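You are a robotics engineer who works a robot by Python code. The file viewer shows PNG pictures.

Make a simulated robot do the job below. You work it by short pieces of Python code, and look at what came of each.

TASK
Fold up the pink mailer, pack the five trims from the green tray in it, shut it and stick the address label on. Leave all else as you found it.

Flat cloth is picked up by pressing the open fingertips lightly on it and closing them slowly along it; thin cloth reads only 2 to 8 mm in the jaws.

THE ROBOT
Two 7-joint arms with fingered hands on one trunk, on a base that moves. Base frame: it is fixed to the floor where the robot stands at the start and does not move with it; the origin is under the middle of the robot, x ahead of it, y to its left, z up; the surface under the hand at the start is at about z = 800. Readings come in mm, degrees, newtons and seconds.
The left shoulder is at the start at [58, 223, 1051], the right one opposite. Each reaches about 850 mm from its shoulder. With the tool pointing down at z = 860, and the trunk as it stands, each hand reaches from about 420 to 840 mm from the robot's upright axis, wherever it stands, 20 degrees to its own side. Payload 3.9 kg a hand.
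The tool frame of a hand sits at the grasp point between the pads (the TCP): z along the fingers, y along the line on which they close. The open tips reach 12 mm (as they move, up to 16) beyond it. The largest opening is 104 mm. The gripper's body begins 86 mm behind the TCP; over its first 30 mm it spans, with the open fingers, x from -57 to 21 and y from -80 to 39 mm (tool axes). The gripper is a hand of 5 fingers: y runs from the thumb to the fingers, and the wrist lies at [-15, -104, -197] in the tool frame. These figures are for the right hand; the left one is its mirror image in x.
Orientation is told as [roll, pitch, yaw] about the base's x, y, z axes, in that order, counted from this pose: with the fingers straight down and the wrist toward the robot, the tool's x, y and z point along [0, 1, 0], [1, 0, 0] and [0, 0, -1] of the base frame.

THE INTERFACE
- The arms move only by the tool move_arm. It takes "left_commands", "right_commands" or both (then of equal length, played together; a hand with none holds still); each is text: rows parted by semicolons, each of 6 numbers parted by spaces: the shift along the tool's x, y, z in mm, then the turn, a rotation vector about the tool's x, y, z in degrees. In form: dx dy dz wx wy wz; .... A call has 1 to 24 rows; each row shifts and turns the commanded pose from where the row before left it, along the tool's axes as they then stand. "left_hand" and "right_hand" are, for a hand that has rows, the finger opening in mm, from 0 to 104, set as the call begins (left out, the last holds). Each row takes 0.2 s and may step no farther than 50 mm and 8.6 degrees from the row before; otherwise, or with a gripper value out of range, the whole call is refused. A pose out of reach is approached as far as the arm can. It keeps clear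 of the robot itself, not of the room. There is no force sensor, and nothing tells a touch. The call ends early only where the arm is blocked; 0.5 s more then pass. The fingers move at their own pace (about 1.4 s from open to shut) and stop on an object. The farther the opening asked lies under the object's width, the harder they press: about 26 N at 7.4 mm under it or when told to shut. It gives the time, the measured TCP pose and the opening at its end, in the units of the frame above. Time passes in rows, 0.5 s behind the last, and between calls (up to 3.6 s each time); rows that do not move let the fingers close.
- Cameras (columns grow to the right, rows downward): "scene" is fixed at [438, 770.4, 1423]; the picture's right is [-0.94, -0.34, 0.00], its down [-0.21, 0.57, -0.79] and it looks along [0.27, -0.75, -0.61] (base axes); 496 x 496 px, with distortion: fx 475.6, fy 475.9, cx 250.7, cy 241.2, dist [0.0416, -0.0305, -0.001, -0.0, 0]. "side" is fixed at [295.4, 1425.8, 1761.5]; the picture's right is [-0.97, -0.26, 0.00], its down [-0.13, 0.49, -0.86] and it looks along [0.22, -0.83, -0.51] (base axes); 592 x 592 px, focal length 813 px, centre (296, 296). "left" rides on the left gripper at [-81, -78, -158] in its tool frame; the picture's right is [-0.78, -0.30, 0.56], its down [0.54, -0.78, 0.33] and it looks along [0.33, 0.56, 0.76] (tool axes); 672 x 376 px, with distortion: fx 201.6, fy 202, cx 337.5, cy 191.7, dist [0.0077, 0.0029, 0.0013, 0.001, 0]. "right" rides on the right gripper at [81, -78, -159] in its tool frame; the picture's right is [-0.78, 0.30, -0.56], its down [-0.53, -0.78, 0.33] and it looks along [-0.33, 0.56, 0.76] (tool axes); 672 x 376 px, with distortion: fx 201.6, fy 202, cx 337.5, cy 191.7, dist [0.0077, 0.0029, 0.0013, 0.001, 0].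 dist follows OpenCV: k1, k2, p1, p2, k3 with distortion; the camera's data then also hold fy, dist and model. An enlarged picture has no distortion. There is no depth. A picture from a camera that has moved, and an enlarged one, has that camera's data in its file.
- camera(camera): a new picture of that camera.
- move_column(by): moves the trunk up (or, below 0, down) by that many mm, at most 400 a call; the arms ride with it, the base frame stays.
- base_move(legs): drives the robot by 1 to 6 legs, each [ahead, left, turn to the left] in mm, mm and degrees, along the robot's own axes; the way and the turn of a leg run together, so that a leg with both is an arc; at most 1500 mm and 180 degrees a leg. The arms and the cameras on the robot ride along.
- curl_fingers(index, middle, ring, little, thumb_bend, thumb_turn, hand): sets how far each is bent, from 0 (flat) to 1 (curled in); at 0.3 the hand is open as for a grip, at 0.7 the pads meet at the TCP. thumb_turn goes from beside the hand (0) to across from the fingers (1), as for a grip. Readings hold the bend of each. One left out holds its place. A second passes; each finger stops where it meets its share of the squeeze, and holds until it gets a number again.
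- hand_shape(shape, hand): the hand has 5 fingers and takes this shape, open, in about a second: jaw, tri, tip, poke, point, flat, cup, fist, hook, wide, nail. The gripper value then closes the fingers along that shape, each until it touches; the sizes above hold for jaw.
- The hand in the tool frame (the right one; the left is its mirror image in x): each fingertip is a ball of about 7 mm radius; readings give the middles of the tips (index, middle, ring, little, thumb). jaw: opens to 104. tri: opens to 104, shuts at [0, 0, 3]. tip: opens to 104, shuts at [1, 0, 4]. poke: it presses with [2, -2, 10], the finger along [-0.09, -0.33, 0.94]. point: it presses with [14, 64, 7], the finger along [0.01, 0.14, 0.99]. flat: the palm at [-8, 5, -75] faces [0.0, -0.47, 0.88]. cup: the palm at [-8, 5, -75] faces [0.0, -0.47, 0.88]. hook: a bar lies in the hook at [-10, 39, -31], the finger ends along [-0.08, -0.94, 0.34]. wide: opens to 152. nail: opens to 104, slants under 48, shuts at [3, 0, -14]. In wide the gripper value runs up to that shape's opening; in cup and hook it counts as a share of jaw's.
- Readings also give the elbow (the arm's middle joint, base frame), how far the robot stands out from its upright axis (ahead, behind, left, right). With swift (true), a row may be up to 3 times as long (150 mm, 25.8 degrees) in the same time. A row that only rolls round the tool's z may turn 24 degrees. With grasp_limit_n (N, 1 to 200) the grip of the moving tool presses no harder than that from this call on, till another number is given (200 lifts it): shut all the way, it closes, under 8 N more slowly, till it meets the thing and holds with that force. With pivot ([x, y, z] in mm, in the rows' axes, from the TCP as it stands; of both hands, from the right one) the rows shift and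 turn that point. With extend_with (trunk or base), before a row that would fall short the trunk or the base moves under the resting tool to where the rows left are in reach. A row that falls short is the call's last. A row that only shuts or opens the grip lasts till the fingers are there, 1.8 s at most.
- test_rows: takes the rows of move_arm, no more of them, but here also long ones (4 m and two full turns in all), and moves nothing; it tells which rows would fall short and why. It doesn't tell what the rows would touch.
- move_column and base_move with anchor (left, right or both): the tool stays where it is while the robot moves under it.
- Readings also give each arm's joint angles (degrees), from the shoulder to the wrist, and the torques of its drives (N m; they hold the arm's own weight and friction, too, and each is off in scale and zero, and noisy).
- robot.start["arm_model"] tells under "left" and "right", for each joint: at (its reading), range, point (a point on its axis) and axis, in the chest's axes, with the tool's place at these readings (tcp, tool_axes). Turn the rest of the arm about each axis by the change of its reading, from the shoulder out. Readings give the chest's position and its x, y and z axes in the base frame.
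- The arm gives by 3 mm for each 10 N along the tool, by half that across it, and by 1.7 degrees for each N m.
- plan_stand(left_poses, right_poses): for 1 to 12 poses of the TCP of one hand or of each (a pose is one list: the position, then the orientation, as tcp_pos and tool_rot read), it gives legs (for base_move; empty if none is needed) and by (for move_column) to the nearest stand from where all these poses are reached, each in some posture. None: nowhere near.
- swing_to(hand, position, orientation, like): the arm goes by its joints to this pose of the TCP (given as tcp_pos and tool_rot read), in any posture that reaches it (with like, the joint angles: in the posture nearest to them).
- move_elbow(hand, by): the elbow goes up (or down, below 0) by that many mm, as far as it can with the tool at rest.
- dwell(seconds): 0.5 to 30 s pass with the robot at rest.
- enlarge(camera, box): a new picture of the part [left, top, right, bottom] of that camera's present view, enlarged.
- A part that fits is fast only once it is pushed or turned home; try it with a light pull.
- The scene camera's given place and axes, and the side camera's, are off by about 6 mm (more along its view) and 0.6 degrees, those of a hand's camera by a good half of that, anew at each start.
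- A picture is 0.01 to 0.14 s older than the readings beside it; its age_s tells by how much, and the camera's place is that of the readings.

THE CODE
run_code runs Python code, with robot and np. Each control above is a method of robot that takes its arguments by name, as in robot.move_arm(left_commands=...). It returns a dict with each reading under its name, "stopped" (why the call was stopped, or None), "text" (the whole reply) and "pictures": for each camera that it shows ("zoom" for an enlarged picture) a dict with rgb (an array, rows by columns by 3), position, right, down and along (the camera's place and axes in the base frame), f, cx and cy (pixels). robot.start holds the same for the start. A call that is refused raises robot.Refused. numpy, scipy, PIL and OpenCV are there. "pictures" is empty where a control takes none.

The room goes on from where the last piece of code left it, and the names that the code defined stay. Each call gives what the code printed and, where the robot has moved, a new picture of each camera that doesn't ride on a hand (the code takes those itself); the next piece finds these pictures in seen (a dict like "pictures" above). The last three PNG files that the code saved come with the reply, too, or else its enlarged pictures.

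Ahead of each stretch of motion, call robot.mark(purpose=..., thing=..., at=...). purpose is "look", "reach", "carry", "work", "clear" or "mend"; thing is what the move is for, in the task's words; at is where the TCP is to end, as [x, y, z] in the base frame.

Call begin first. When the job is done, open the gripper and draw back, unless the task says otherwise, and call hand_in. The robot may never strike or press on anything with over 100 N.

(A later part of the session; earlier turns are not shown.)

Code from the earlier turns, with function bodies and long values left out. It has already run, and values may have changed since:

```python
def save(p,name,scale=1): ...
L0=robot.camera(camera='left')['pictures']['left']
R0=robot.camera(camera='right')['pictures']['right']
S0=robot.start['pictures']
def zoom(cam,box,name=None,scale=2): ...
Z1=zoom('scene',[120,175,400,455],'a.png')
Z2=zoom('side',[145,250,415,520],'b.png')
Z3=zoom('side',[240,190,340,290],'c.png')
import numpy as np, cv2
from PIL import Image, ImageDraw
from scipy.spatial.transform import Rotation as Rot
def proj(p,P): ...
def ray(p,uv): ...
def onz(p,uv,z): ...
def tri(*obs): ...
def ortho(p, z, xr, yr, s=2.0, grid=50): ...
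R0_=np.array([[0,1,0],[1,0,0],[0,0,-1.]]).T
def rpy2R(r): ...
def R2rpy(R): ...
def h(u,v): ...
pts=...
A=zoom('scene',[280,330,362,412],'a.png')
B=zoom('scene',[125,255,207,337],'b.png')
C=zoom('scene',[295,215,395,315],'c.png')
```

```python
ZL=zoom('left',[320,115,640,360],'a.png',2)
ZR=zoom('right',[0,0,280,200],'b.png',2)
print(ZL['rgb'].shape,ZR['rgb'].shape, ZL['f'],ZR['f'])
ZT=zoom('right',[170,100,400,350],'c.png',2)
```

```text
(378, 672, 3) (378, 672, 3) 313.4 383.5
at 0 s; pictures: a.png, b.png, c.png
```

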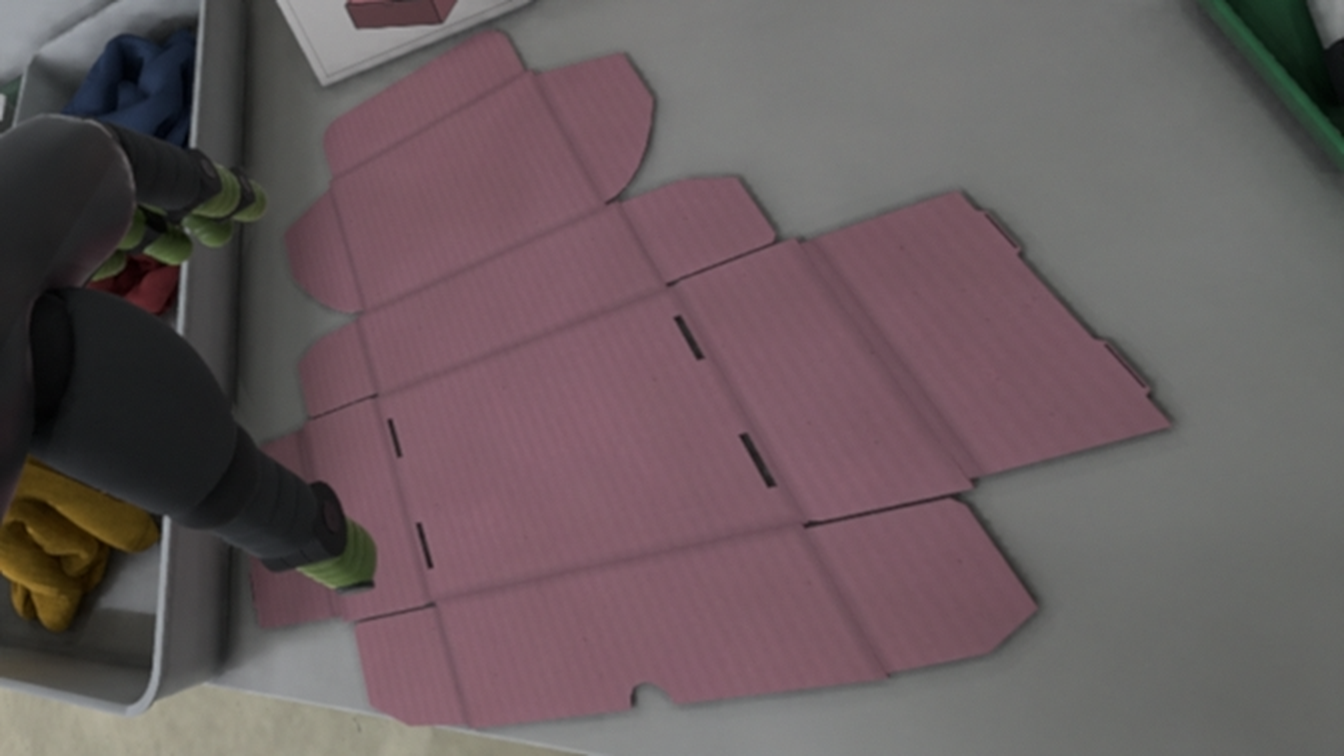

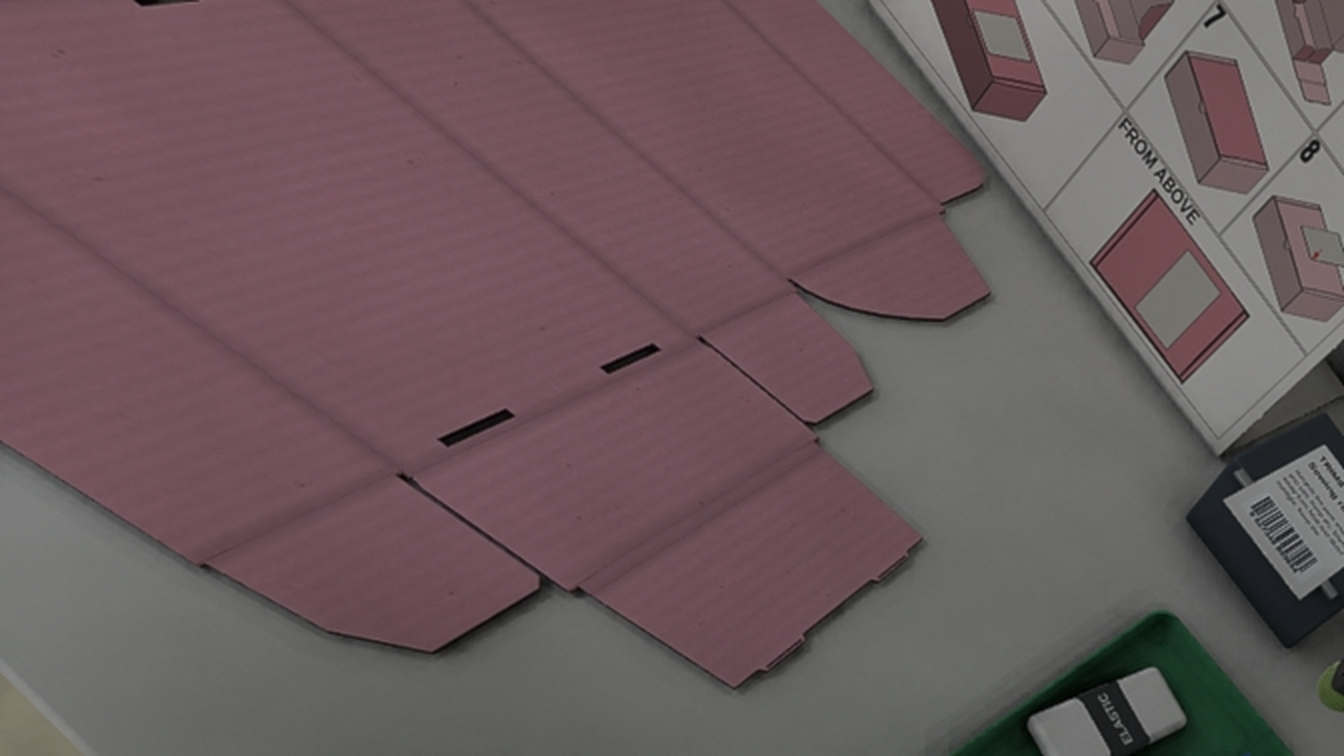

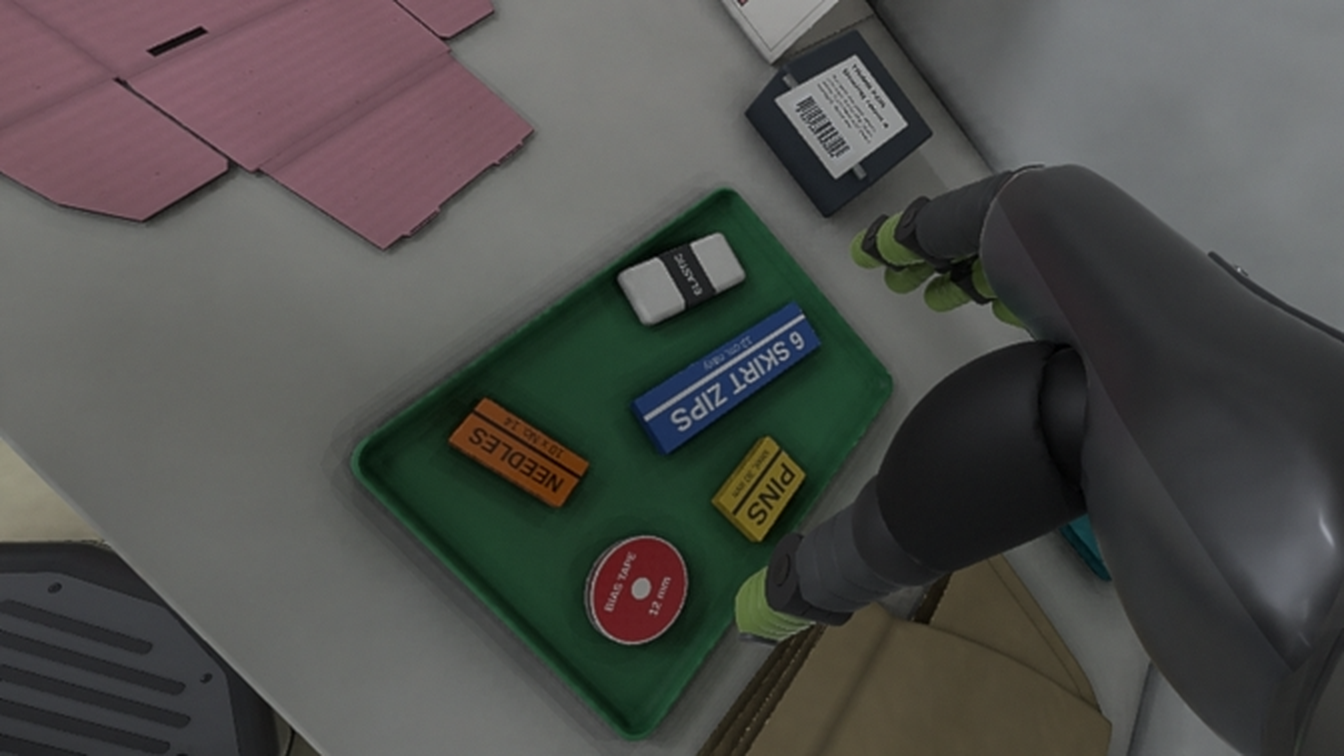

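```python
st=robot.start
def tips_world(r,hand):
    R=rpy2R(r[hand+'_tool_rot']); p=np.array(r[hand+'_tcp_pos'])
    return p+np.array(r[hand+'_fingertips'])@R.T
TL=tips_world(st,'left');TR=tips_world(st,'right')
print(TL,TR)
def overlay(p,P,scale=2,rad=7,lines=None,color=(255,0,0)):
    im=Image.fromarray(p['rgb']).resize((p['rgb'].shape[1]*scale,p['rgb'].shape[0]*scale),Image.LANCZOS)
    d=ImageDraw.Draw(im)
    if P is not None:
        for X in np.atleast_2d(P):
            u,v=(proj(p,X)[0]+.5)*scale-.5
            r=max(2,rad*p['f']/((X-p['position'])@p['along'])*scale)
            if r<500: d.ellipse([u-r,v-r,u+r,v+r],outline=color)
    for L in (lines or []):
        uv=(proj(p,L)+.5)*scale-.5
        if (uv>-5000).all(): d.line([tuple(x) for x in uv],fill=(0,255,255),width=1)
    return im
F1=zoom('scene',[240,110,360,230]); F2=zoom('side',[265,180,365,280]); F3=zoom('side',[390,130,490,230])
overlay(F1,np.vstack([TL,TR])).save('a.png');overlay(F2,np.vstack([TL,TR])).save('b.png');overlay(F3,np.vstack([TL,TR])).save('c.png')
```

```text
[[ 641.7  143.5 1090.5]
 [ 643.   161.6 1088.7]
 [ 644.   179.2 1092.6]
 [ 641.1  194.4 1112. ]
 [ 524.9  150.3 1091.7]] [[ 480.6 -268.7 1052.8]
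 [ 482.  -285.4 1052.5]
 [ 482.3 -302.4 1056.2]
 [ 481.2 -316.5 1075.6]
 [ 364.3 -273.9 1054.8]]
at 0 s; pictures: a.png, b.png, c.png
```

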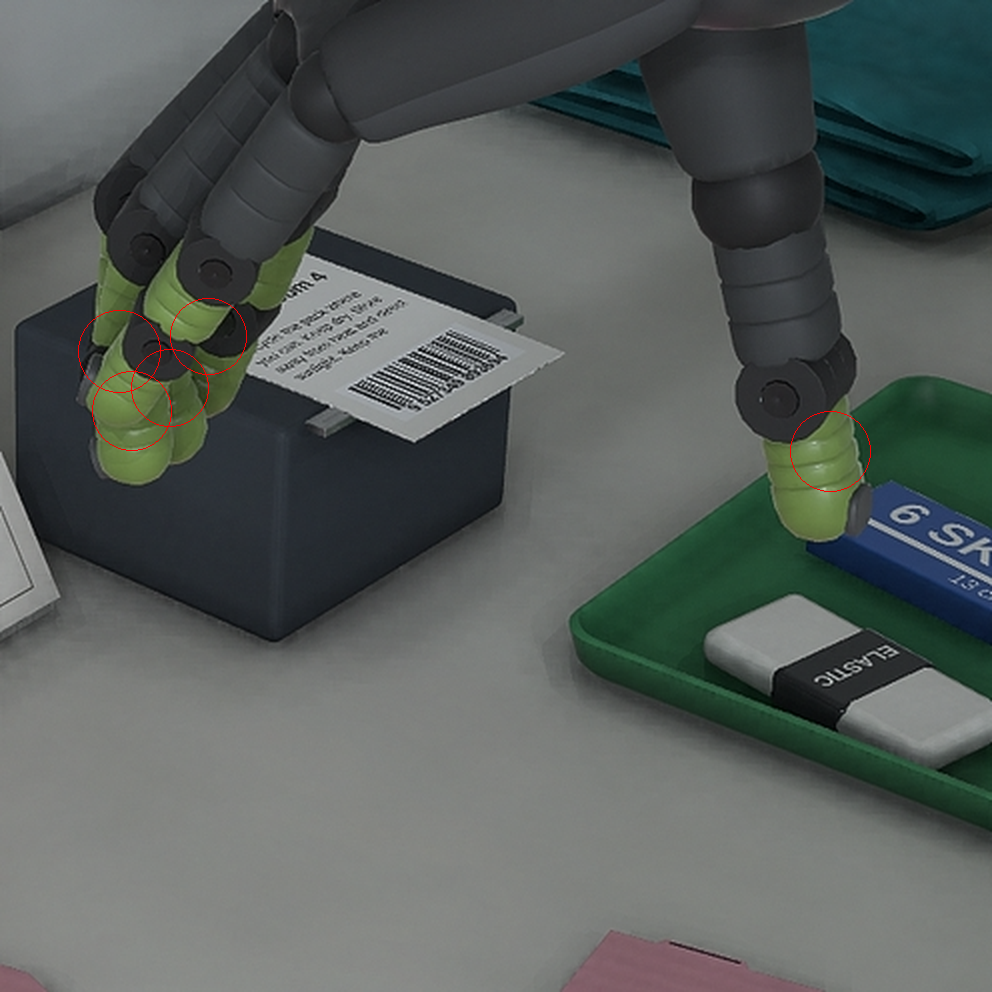

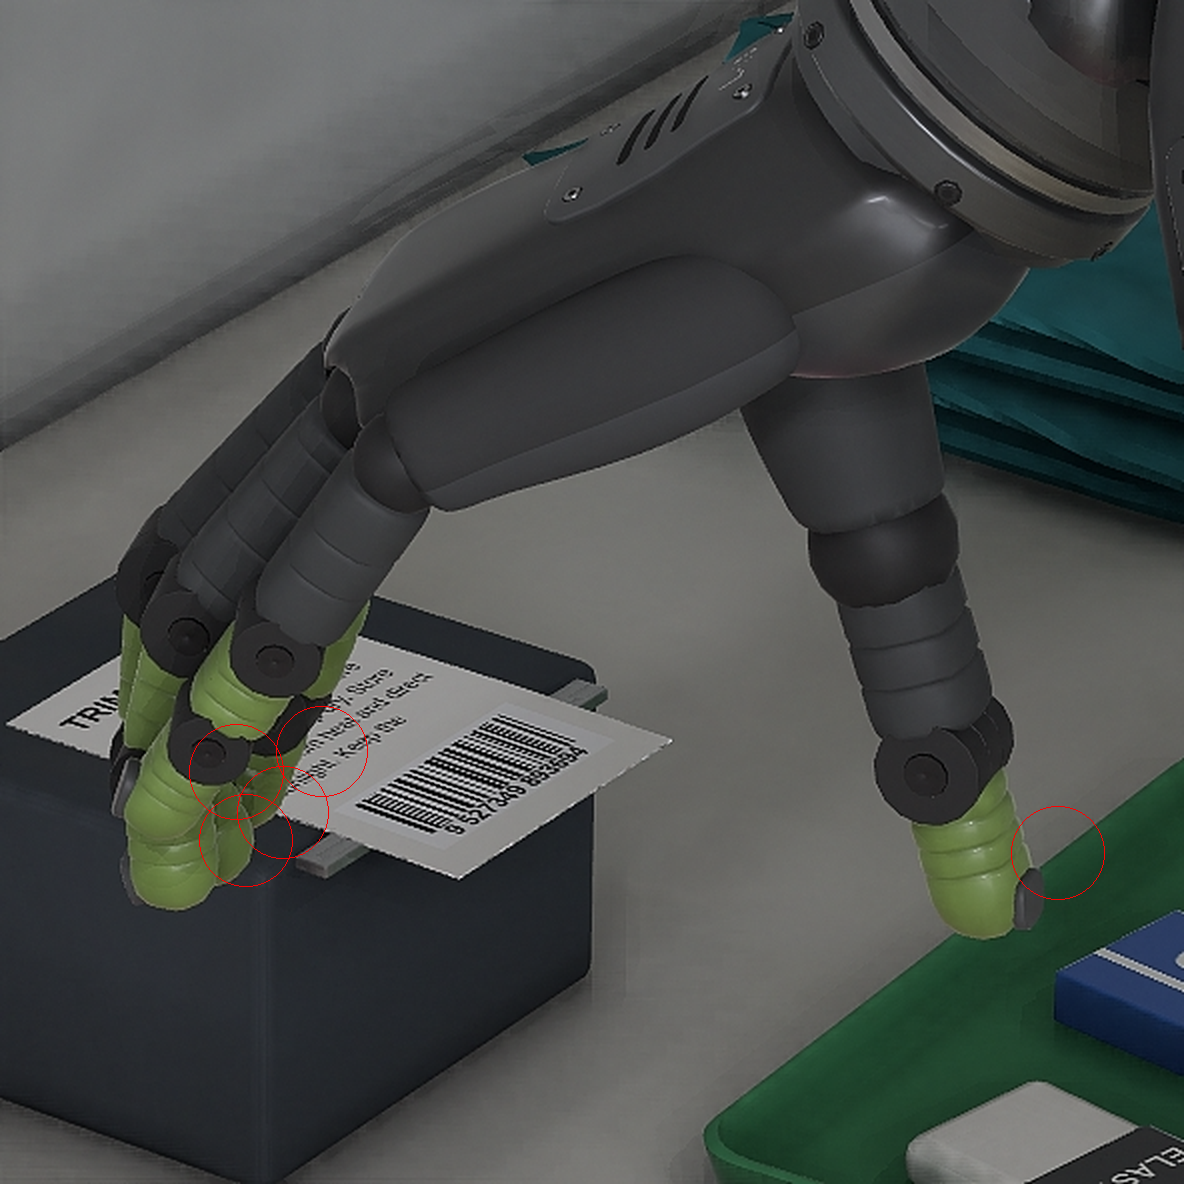

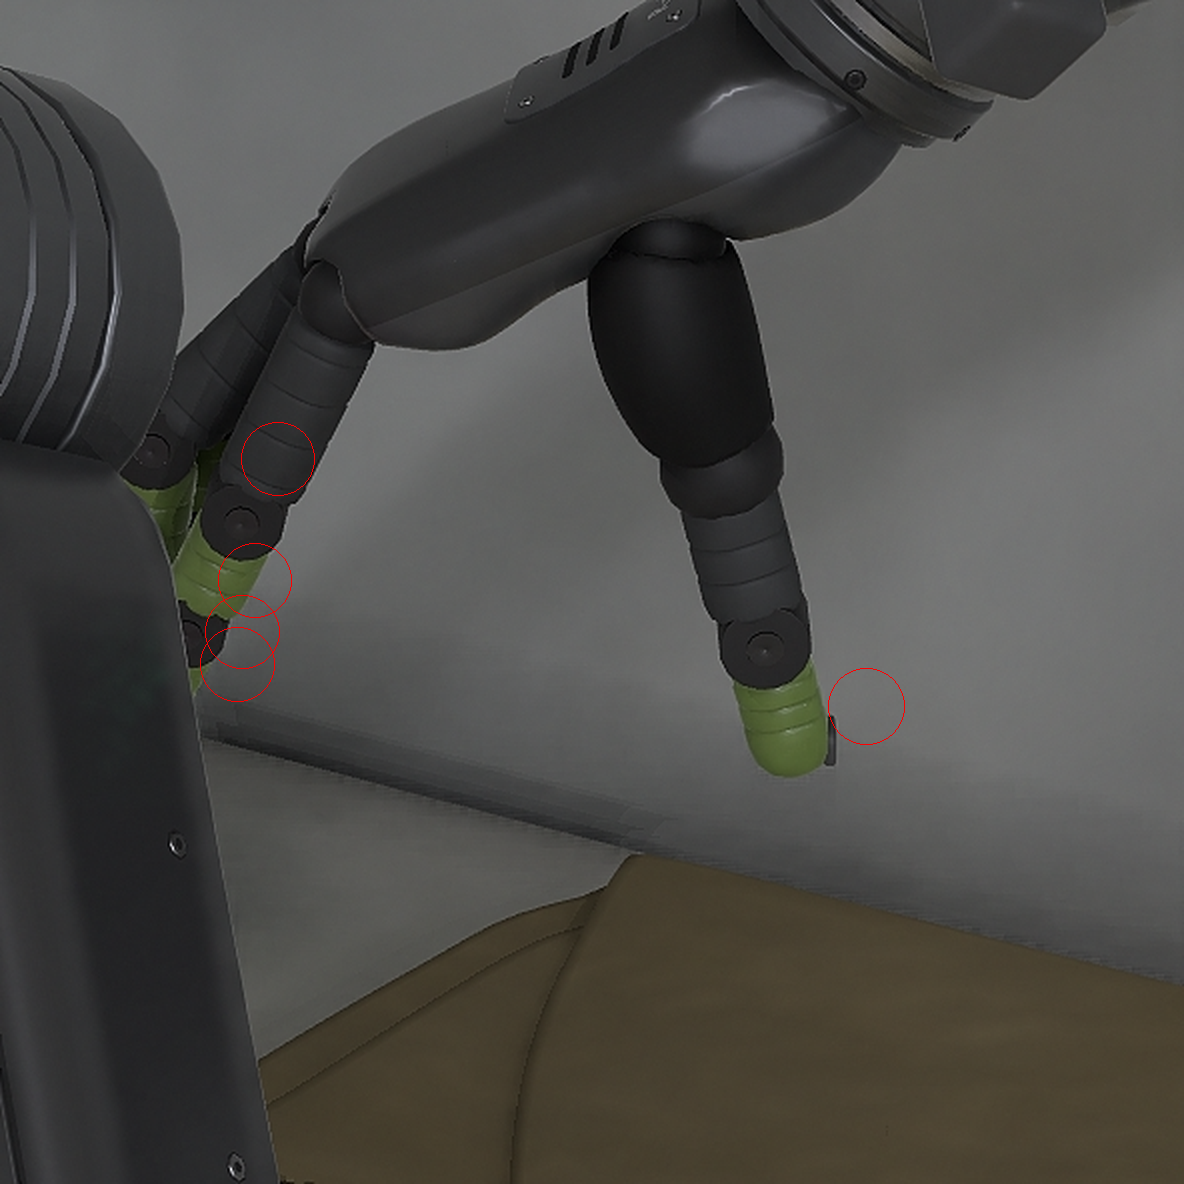

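```python
from scipy.optimize import least_squares
for p,n in [(Z1,'scene'),(F1,'scene'),(Z2,'side'),(F2,'side'),(F3,'side'),(ZL,'left'),(ZR,'right'),(ZT,'right'),(L0,'left'),(R0,'right'),(Z3,'side'),(A,'scene'),(B,'scene'),(C,'scene')]: p['cam']=n
flat={
'slotRB':[(Z1,637,312),(Z2,768,430),(ZL,689,337),(ZR,630,358)],
'slotRF':[(Z1,757,351),(Z2,912,464),(ZL,758,460),(ZR,476,427),(C,382,583)],
'slotLB':[(Z1,477,547),(Z2,604,673),(ZL,395,438)],
'slotLF':[(Z1,612,601),(Z2,762,714),(ZL,425,545),(A,156,174)],
'cornRF':[(C,722,230),(Z2,1055,321),(ZL,1172,425),(ZR,735,686)],
'cornRB':[(C,188,76),(Z2,818,272),(ZL,961,191),(ZR,923,539)],
'flapR':[(Z1,372,168),(Z2,424,289),(ZL,626,53),(ZR,990,294)],
'earRF':[(C,877,512),(ZL,1038,607),(ZR,433,651)],
'wallRF':[(C,657,424),(Z2,1026,398),(ZL,973,487),(ZR,572,590)],
'earLF':[(A,541,781),(Z2,896,859),(ZL,369,704)],
'lidL':[(B,271,366),(Z2,132,548),(ZL,329,179)],
'earRB':[(Z1,556,211),(Z2,661,325),(ZL,739,176),(ZR,873,389)],
'flapL':[(B,181,655),(ZL,285,236)],
'frontR':[(C,879,733),(ZL,890,676),(ZR,201,564),(Z2,1119,505)],
}
free={
'labFL':[(F1,414,442),(F2,459,879),(ZT,776,99),(ZR,1224,501)],
'labFR':[(F1,566,353),(F2,673,741),(ZT,837,179),(ZR,1301,600)],
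'labBL':[(F2,6,723),(ZT,856,54),(ZR,1326,445)],
'cardR':[(Z2,500,117),(ZR,1219,451),(F1,61,597)],
'cardL':[(ZL,322,84),(Z2,2,438)],
}
known=[(TL[4],F1,817,500),(TL[2],F1,134,448),(TL[4],F2,980,893),(TL[2],F2,172,868),(TR[4],F3,789,738),
(TL[4],ZL,348,558),(TL[0],ZL,245,200),(TR[4],ZT,768,605),(TR[0],ZT,873,247)]
cams=['scene','side','left','right']
def corr(p,c):
    # c: shift (camera axes) and rotation vector (camera axes, degrees)
    M=np.stack([p['right'],p['down'],p['along']],1)
    q=dict(p); q['position']=p['position']+M@c[:3]
    M2=M@Rot.from_rotvec(np.radians(c[3:6])).as_matrix()
    q['right'],q['down'],q['along']=M2.T
    return q
fk=list(flat);rk=list(free)
x0=[0]*24+[801]
for k in fk: x0+=list(tri(*[(p,h(u,v)) for p,u,v in flat[k]])[0][:2])
for k in rk: x0+=list(tri(*[(p,h(u,v)) for p,u,v in free[k]])[0])
def res(x,pr=False):
    cc={n:x[6*i:6*i+6] for i,n in enumerate(cams)}; out=[]
    def e(X,p,u,v,s):
        q=corr(p,cc[p['cam']]); d=(X-q['position'])@q['along']
        r=(proj(q,X)[0]-h(u,v))*d/q['f']
        if pr: print('   ',p['cam'],r,end='')
        out.extend(r/s)
    i=25
    for k in fk:
        X=np.array([x[i],x[i+1],x[24]]);i+=2
        if pr: print('\n',k,X,end='')
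        for o in flat[k]: e(X,*o,0.6)
    for k in rk:
        X=x[i:i+3];i+=3
        if pr: print('\n',k,X,end='')
        for o in free[k]: e(X,*o,0.8)
    for X,p,u,v in known:
        if pr: print('\n',end='')
        e(X,p,u,v,1.3)
    for n in cams:
        s=1 if n in('scene','side') else .55
        out.extend(cc[n][:3]/(np.array([4,4,7])*s)); out.extend(cc[n][3:]/(.45*s))
    out.append((x[24]-803)/5)
    return np.array(out)
sol=least_squares(res,np.array(x0,float))
res(sol.x,True);print()
CC={n:sol.x[6*i:6*i+6] for i,n in enumerate(cams)}
with np.printoptions(precision=2): print(CC,sol.x[24], np.sqrt(np.linalg.inv(sol.jac.T@sol.jac)[24,24]))
```

```text
slotRB [596.9  35.1 804.7]    scene [-0.2  0.5]    side [-0.2  0.5]    left [ 0.4 -0.1]    right [0.1 0.2]
 slotRF [524.8  44.9 804.7]    scene [-0.   0.5]    side [ 0.1 -0.1]    left [-0.1 -0.1]    right [0.2 0.2]    scene [-0.   0.1]
 slotLB [623.1 235.8 804.7]    scene [-0.2  0.4]    side [0.6 0.4]    left [ 0.2 -0.6]
 slotLF [551.3 245.5 804.7]    scene [0.3 0.2]    side [ 0.2 -0.1]    left [-0.2 -0.2]    scene [-0.1 -0. ]
 cornRF [479.4 -97.2 804.7]    scene [-0.   0.2]    side [-0.3  0.1]    left [-0.1  0.4]    right [0.3 0.2]
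 cornRB [ 603.6 -114.5  804.7]    scene [0.3 0.1]    side [ 0.7 -0.2]    left [-0.2 -0.1]    right [ 0.4 -0.9]
 flapR [794.1 -46.7 804.7]    scene [0.6 0.3]    side [0.6 0.5]    left [-0.3 -1. ]    right [ 0.3 -0.7]
 earRF [434.6 -11.6 804.7]    scene [0.  0.1]    left [-0.2  0.2]    right [0.2 0.2]
 wallRF [482.2 -24.9 804.7]    scene [-0.6 -0.2]    side [-0.1 -0.4]    left [ 0.6 -0.2]    right [-0.8 -0.2]
 earLF [479.  323.3 804.7]    scene [-0.  -0.1]    side [-0.7  0. ]    left [0.3 0.5]
 lidL [855.3 199.9 804.7]    scene [-0.9 -0.9]    side [0.3 0. ]    left [0.4 0.9]
 earRB [669.7 -43.7 804.7]    scene [ 0.4 -0.2]    side [-0.1  0.4]    left [-0.2  0.2]    right [ 0.4 -0.2]
 flapL [832.8 262.1 804.7]    scene [1.  0.6]    left [-0.9 -1. ]
 frontR [425.8  54.1 804.7]    scene [-0.1 -0.7]    left [-0.4  0. ]    right [-0.2  0.5]    side [-0.1 -0. ]
 labFL [ 699.8 -238.1  876.1]    scene [ 0.2 -0.3]    side [-0.3  0.1]    right [-0.4  0.6]    right [ 0.2 -0.5]
 labFR [ 672.  -309.   876.2]    scene [ 0.2 -0.1]    side [-0.2  0. ]    right [-0.1  0.3]    right [ 0.  -0.2]
 labBL [ 805.3 -279.4  878. ]    side [-0. -0.]    right [0.3 0.8]    right [-0.4 -0.7]
 cardR [ 807.3 -225.7  808.9]    side [ 0.1 -0.9]    right [-1.   0.8]    scene [-0.9 -0.3]
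 cardL [935.  160.6 827.2]    left [0.7 1.3]    side [-1.  -1.2]
    scene [ 0.9 -1.8]
    scene [-1.1 -0.1]
    side [ 0.1 -1. ]
    side [-1.   1.1]
    side [-0.7 -0.1]
    left [0.5 0.4]
    left [2.4 0.7]
    right [-0. -1.]
    right [-1.7  1.6]
{'scene': array([-0.2 , -1.69, -3.29,  0.33,  0.1 , -0.14]), 'side': array([-1.67,  1.23,  6.5 ,  0.27,  0.53,  0.16]), 'left': array([ 5.5 , -0.72,  1.11,  0.04,  0.14, -0.31]), 'right': array([-2.24,  0.64,  4.29,  0.31, -0.18,  0.09])} 804.7140060859355 1.080159242375382
at 0 s; pictures: none, as the robot has not moved
```

```python
def cor(p,n=None):
    n=n or p['cam']; q=corr(p,CC[n]); q['cam']=n; q['ok']=True; return q
def zoom(cam,box,name=None,scale=2):
    z=cor(robot.enlarge(camera=cam,box=[int(b) for b in box])['pictures']['zoom'],cam)
    if name: save(z,name,scale)
    return z
def snap(cam): return cor(robot.camera(camera=cam)['pictures'][cam],cam)
sl=np.array([[596.9,35.1],[524.8,44.9],[623.1,235.8],[551.3,245.5]])
c0=sl.mean(0); ey=(sl[2]+sl[3]-sl[0]-sl[1])/2; print(c0,np.linalg.norm(ey)); th=np.degrees(np.arctan2(-ey[0],ey[1])); print(th)
class Fr:
    def __init__(s,c,th,z=801.5):
        s.c=np.array([c[0],c[1],z]); s.th=th; s.R=Rot.from_euler('z',th,degrees=True).as_matrix()
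    def w(s,P): return np.asarray(P,float)@s.R.T+s.c
    def l(s,P): return (np.asarray(P,float)-s.c)@s.R
    def cam(s,p):
        q=dict(p); q['position']=s.l(p['position'])
        for k in('right','down','along'): q[k]=p[k]@s.R
        return q
BF=Fr(c0,th); BF0=BF
Image.fromarray(ortho(BF.cam(cor(Z1)),3.2,(-160,350),(-270,270),2.4,20)).save('a.png')
Image.fromarray(ortho(BF.cam(cor(ZR)),3.2,(-160,200),(-270,20),4,10)).save('b.png')
Image.fromarray(ortho(BF.cam(cor(ZL)),3.2,(-260,460),(-400,400),1.6,50)).save('c.png')
```

```text
[574.  140.3] 202.37278720223233
-7.481453270759971
at 0 s; pictures: a.png, b.png, c.png
```

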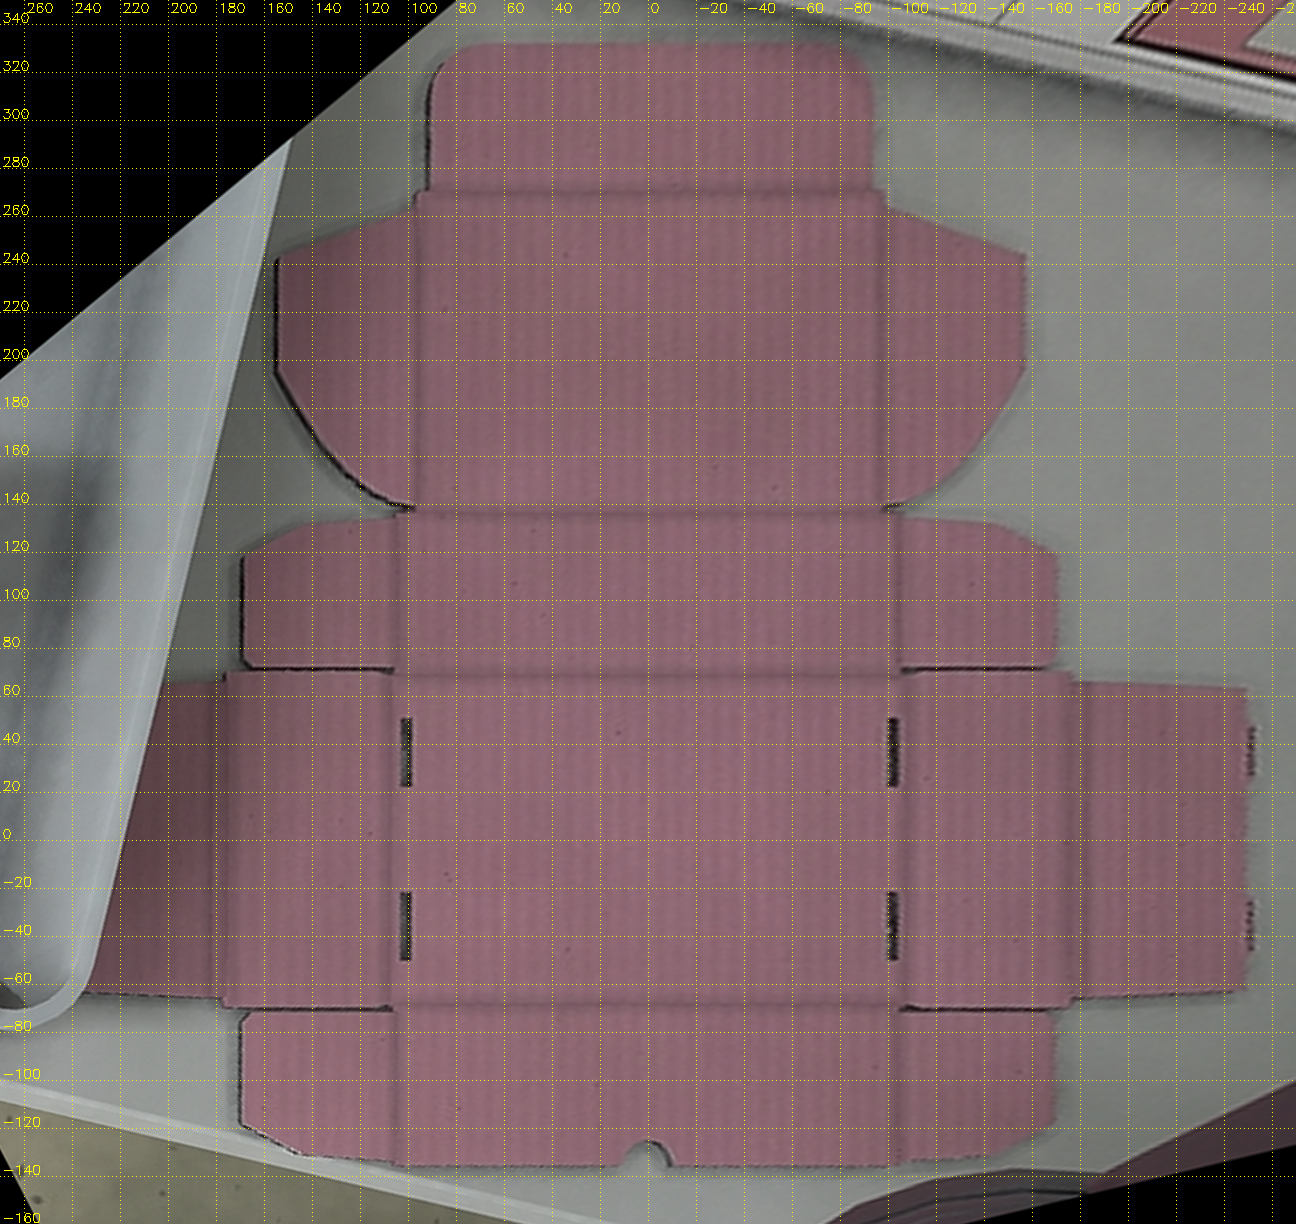

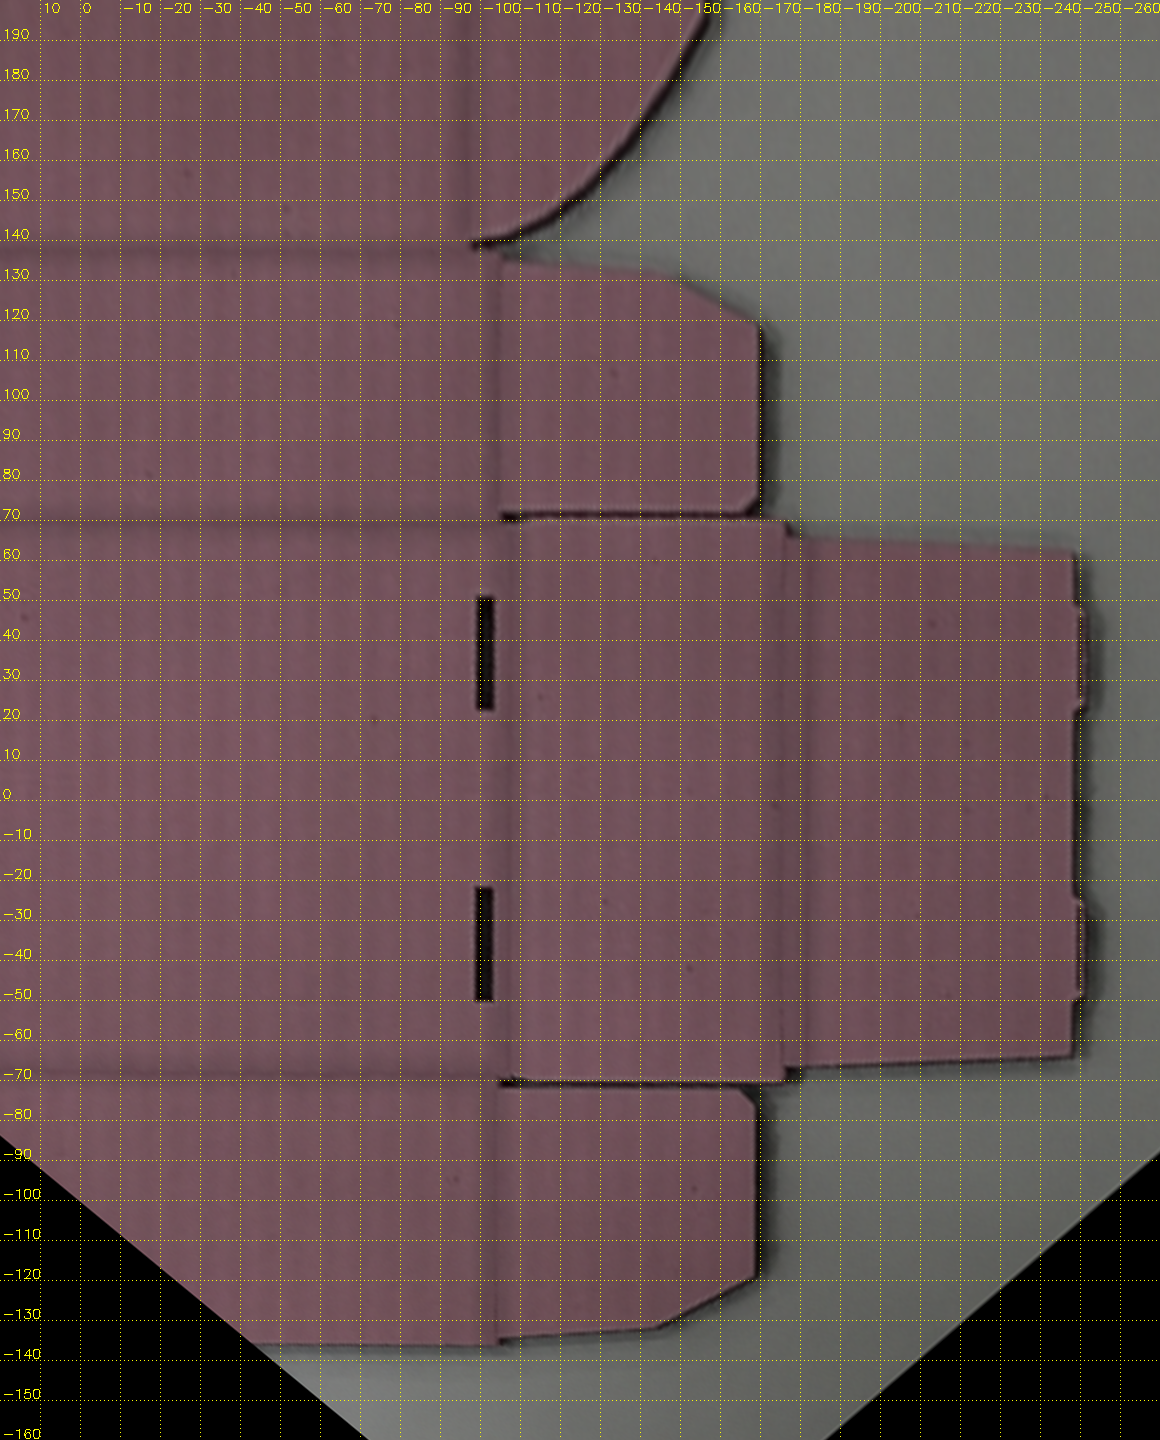

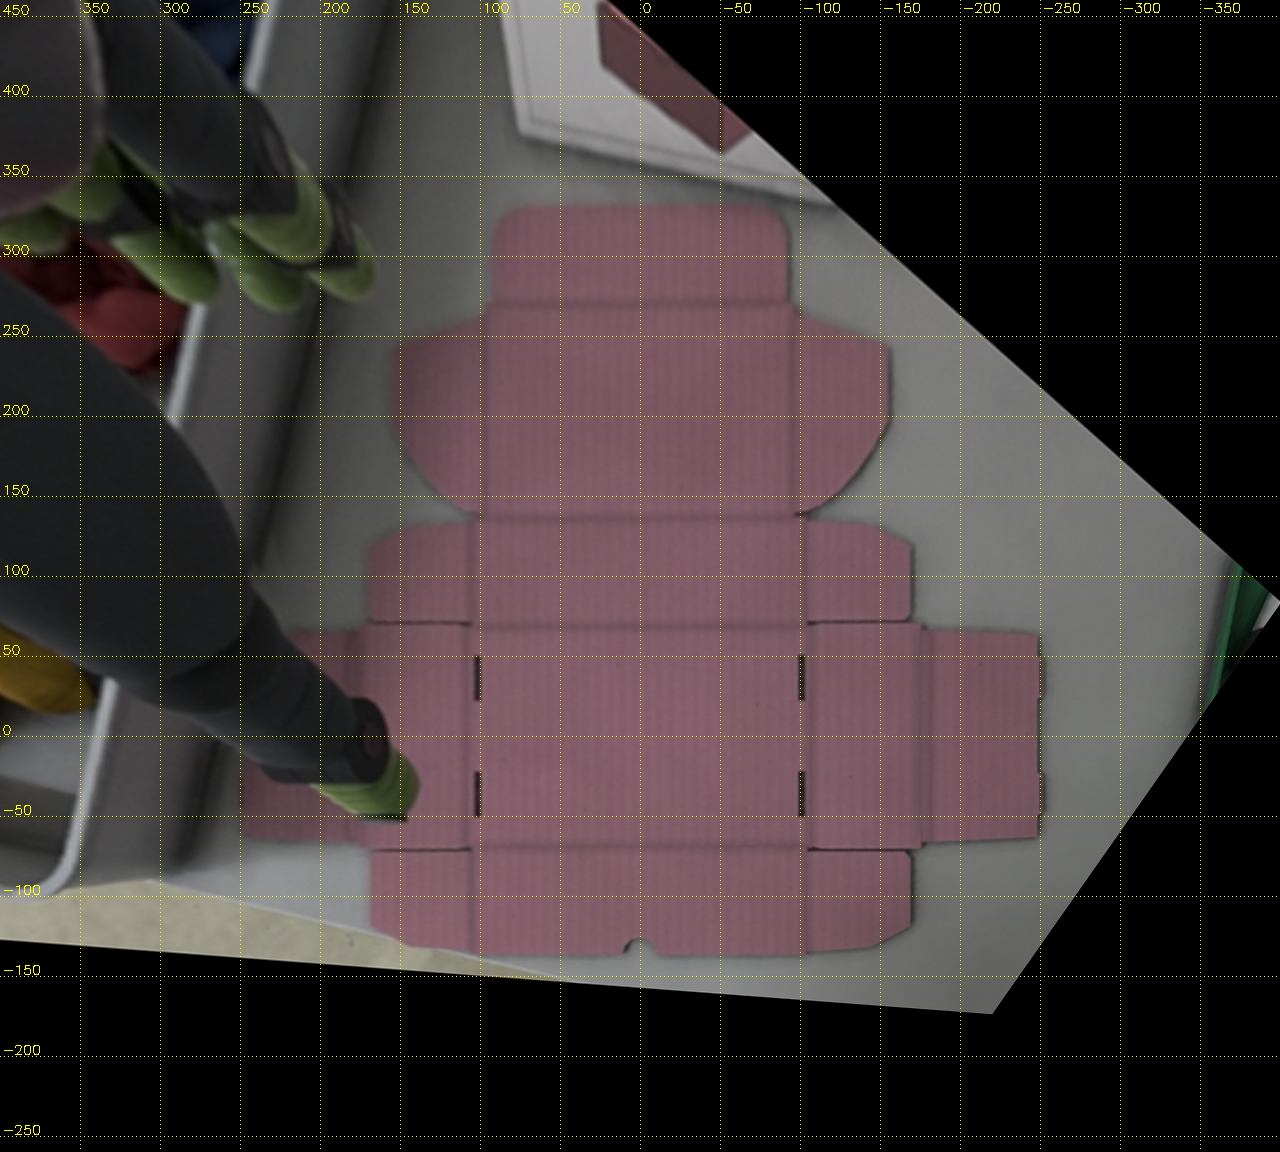

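```python
for k,o in flat.items():
    X,e=tri(*[(cor(p),h(u,v)) for p,u,v in o]); print(k,BF.l(X),e)
# bin rim: near corner
print('bin corner',tri((cor(Z1),h(545,880)),(cor(Z2),h(718,895)),(cor(ZL),h(140,708))))
print('tray corner',tri((cor(F1),h(572,622)),(cor(Z2),h(790,115)),(cor(ZT),h(724,190))))
print('disp bottom',tri((cor(F1),h(276,640)),(cor(Z2),h(622,131)),(cor(ZT),h(746,112))))
sc=cor(S0['scene'],'scene'); sd=cor(S0['side'],'side')
print('card top R',tri((sc,(200,67)),(sd,(205,162)),(cor(R0),h(820,67))))
print('card top L',tri((sc,(39,120)),(sd,(68,225)),(cor(L0),h(585,70))))
Image.fromarray(ortho(sd,801.5,(100,1100),(-700,900),0.8,100)).save('a.png')
b=zoom('side',[440,400,592,592],'b.png',1.5)
```

```text
slotRB [  36.2 -101.3    3.9] [0.1, 0.1, 0.3, 0.2]
slotRF [ -36.4 -101.     3.5] [0.4, 0.3, 0.1, 0.1, 0.0]
slotLB [ 36.1 101.3   3.9] [0.2, 0.6, 0.5]
slotLF [-36.2 101.3   3.1] [0.3, 0.2, 0.3, 0.2]
cornRF [ -63.  -247.7    3.5] [0.1, 0.3, 0.4, 0.2]
cornRB [  62.7 -249.     2.6] [0.5, 0.6, 0.1, 0.9]
flapR [ 242.6 -156.8    3. ] [0.8, 0.8, 1.0, 0.6]
earRF [-118.4 -168.8    3.4] [0.0, 0.2, 0.2]
wallRF [ -69.7 -175.8    2.8] [0.5, 0.1, 0.5, 0.5]
earLF [-118.2  169.1    3.3] [0.1, 0.6, 0.6]
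lidL [271.2  95.6   3. ] [1.2, 0.2, 1.0]
earRB [ 118.8 -170.     3.2] [0.5, 0.3, 0.2, 0.5]
flapL [241.  154.4   2.8] [1.3, 1.3]
frontR [-135.7 -104.7    3. ] [0.5, 0.3, 0.5, 0.2]
bin corner (array([523.1, 445.1, 882.5]), [2.8, 2.4, 1.5])
tray corner (array([ 648.3, -247.1,  818.6]), [2.2, 1.0, 3.1])
disp bottom (array([ 738.8, -230.9,  805.3]), [1.1, 0.5, 0.6])
card top R (array([ 948.2, -279.7, 1066.4]), [1.6, 1.5, 0.2])
card top L (array([1094.9,  112. , 1065.5]), [1.7, 1.5, 0.5])
at 0 s; pictures: a.png, b.png
```

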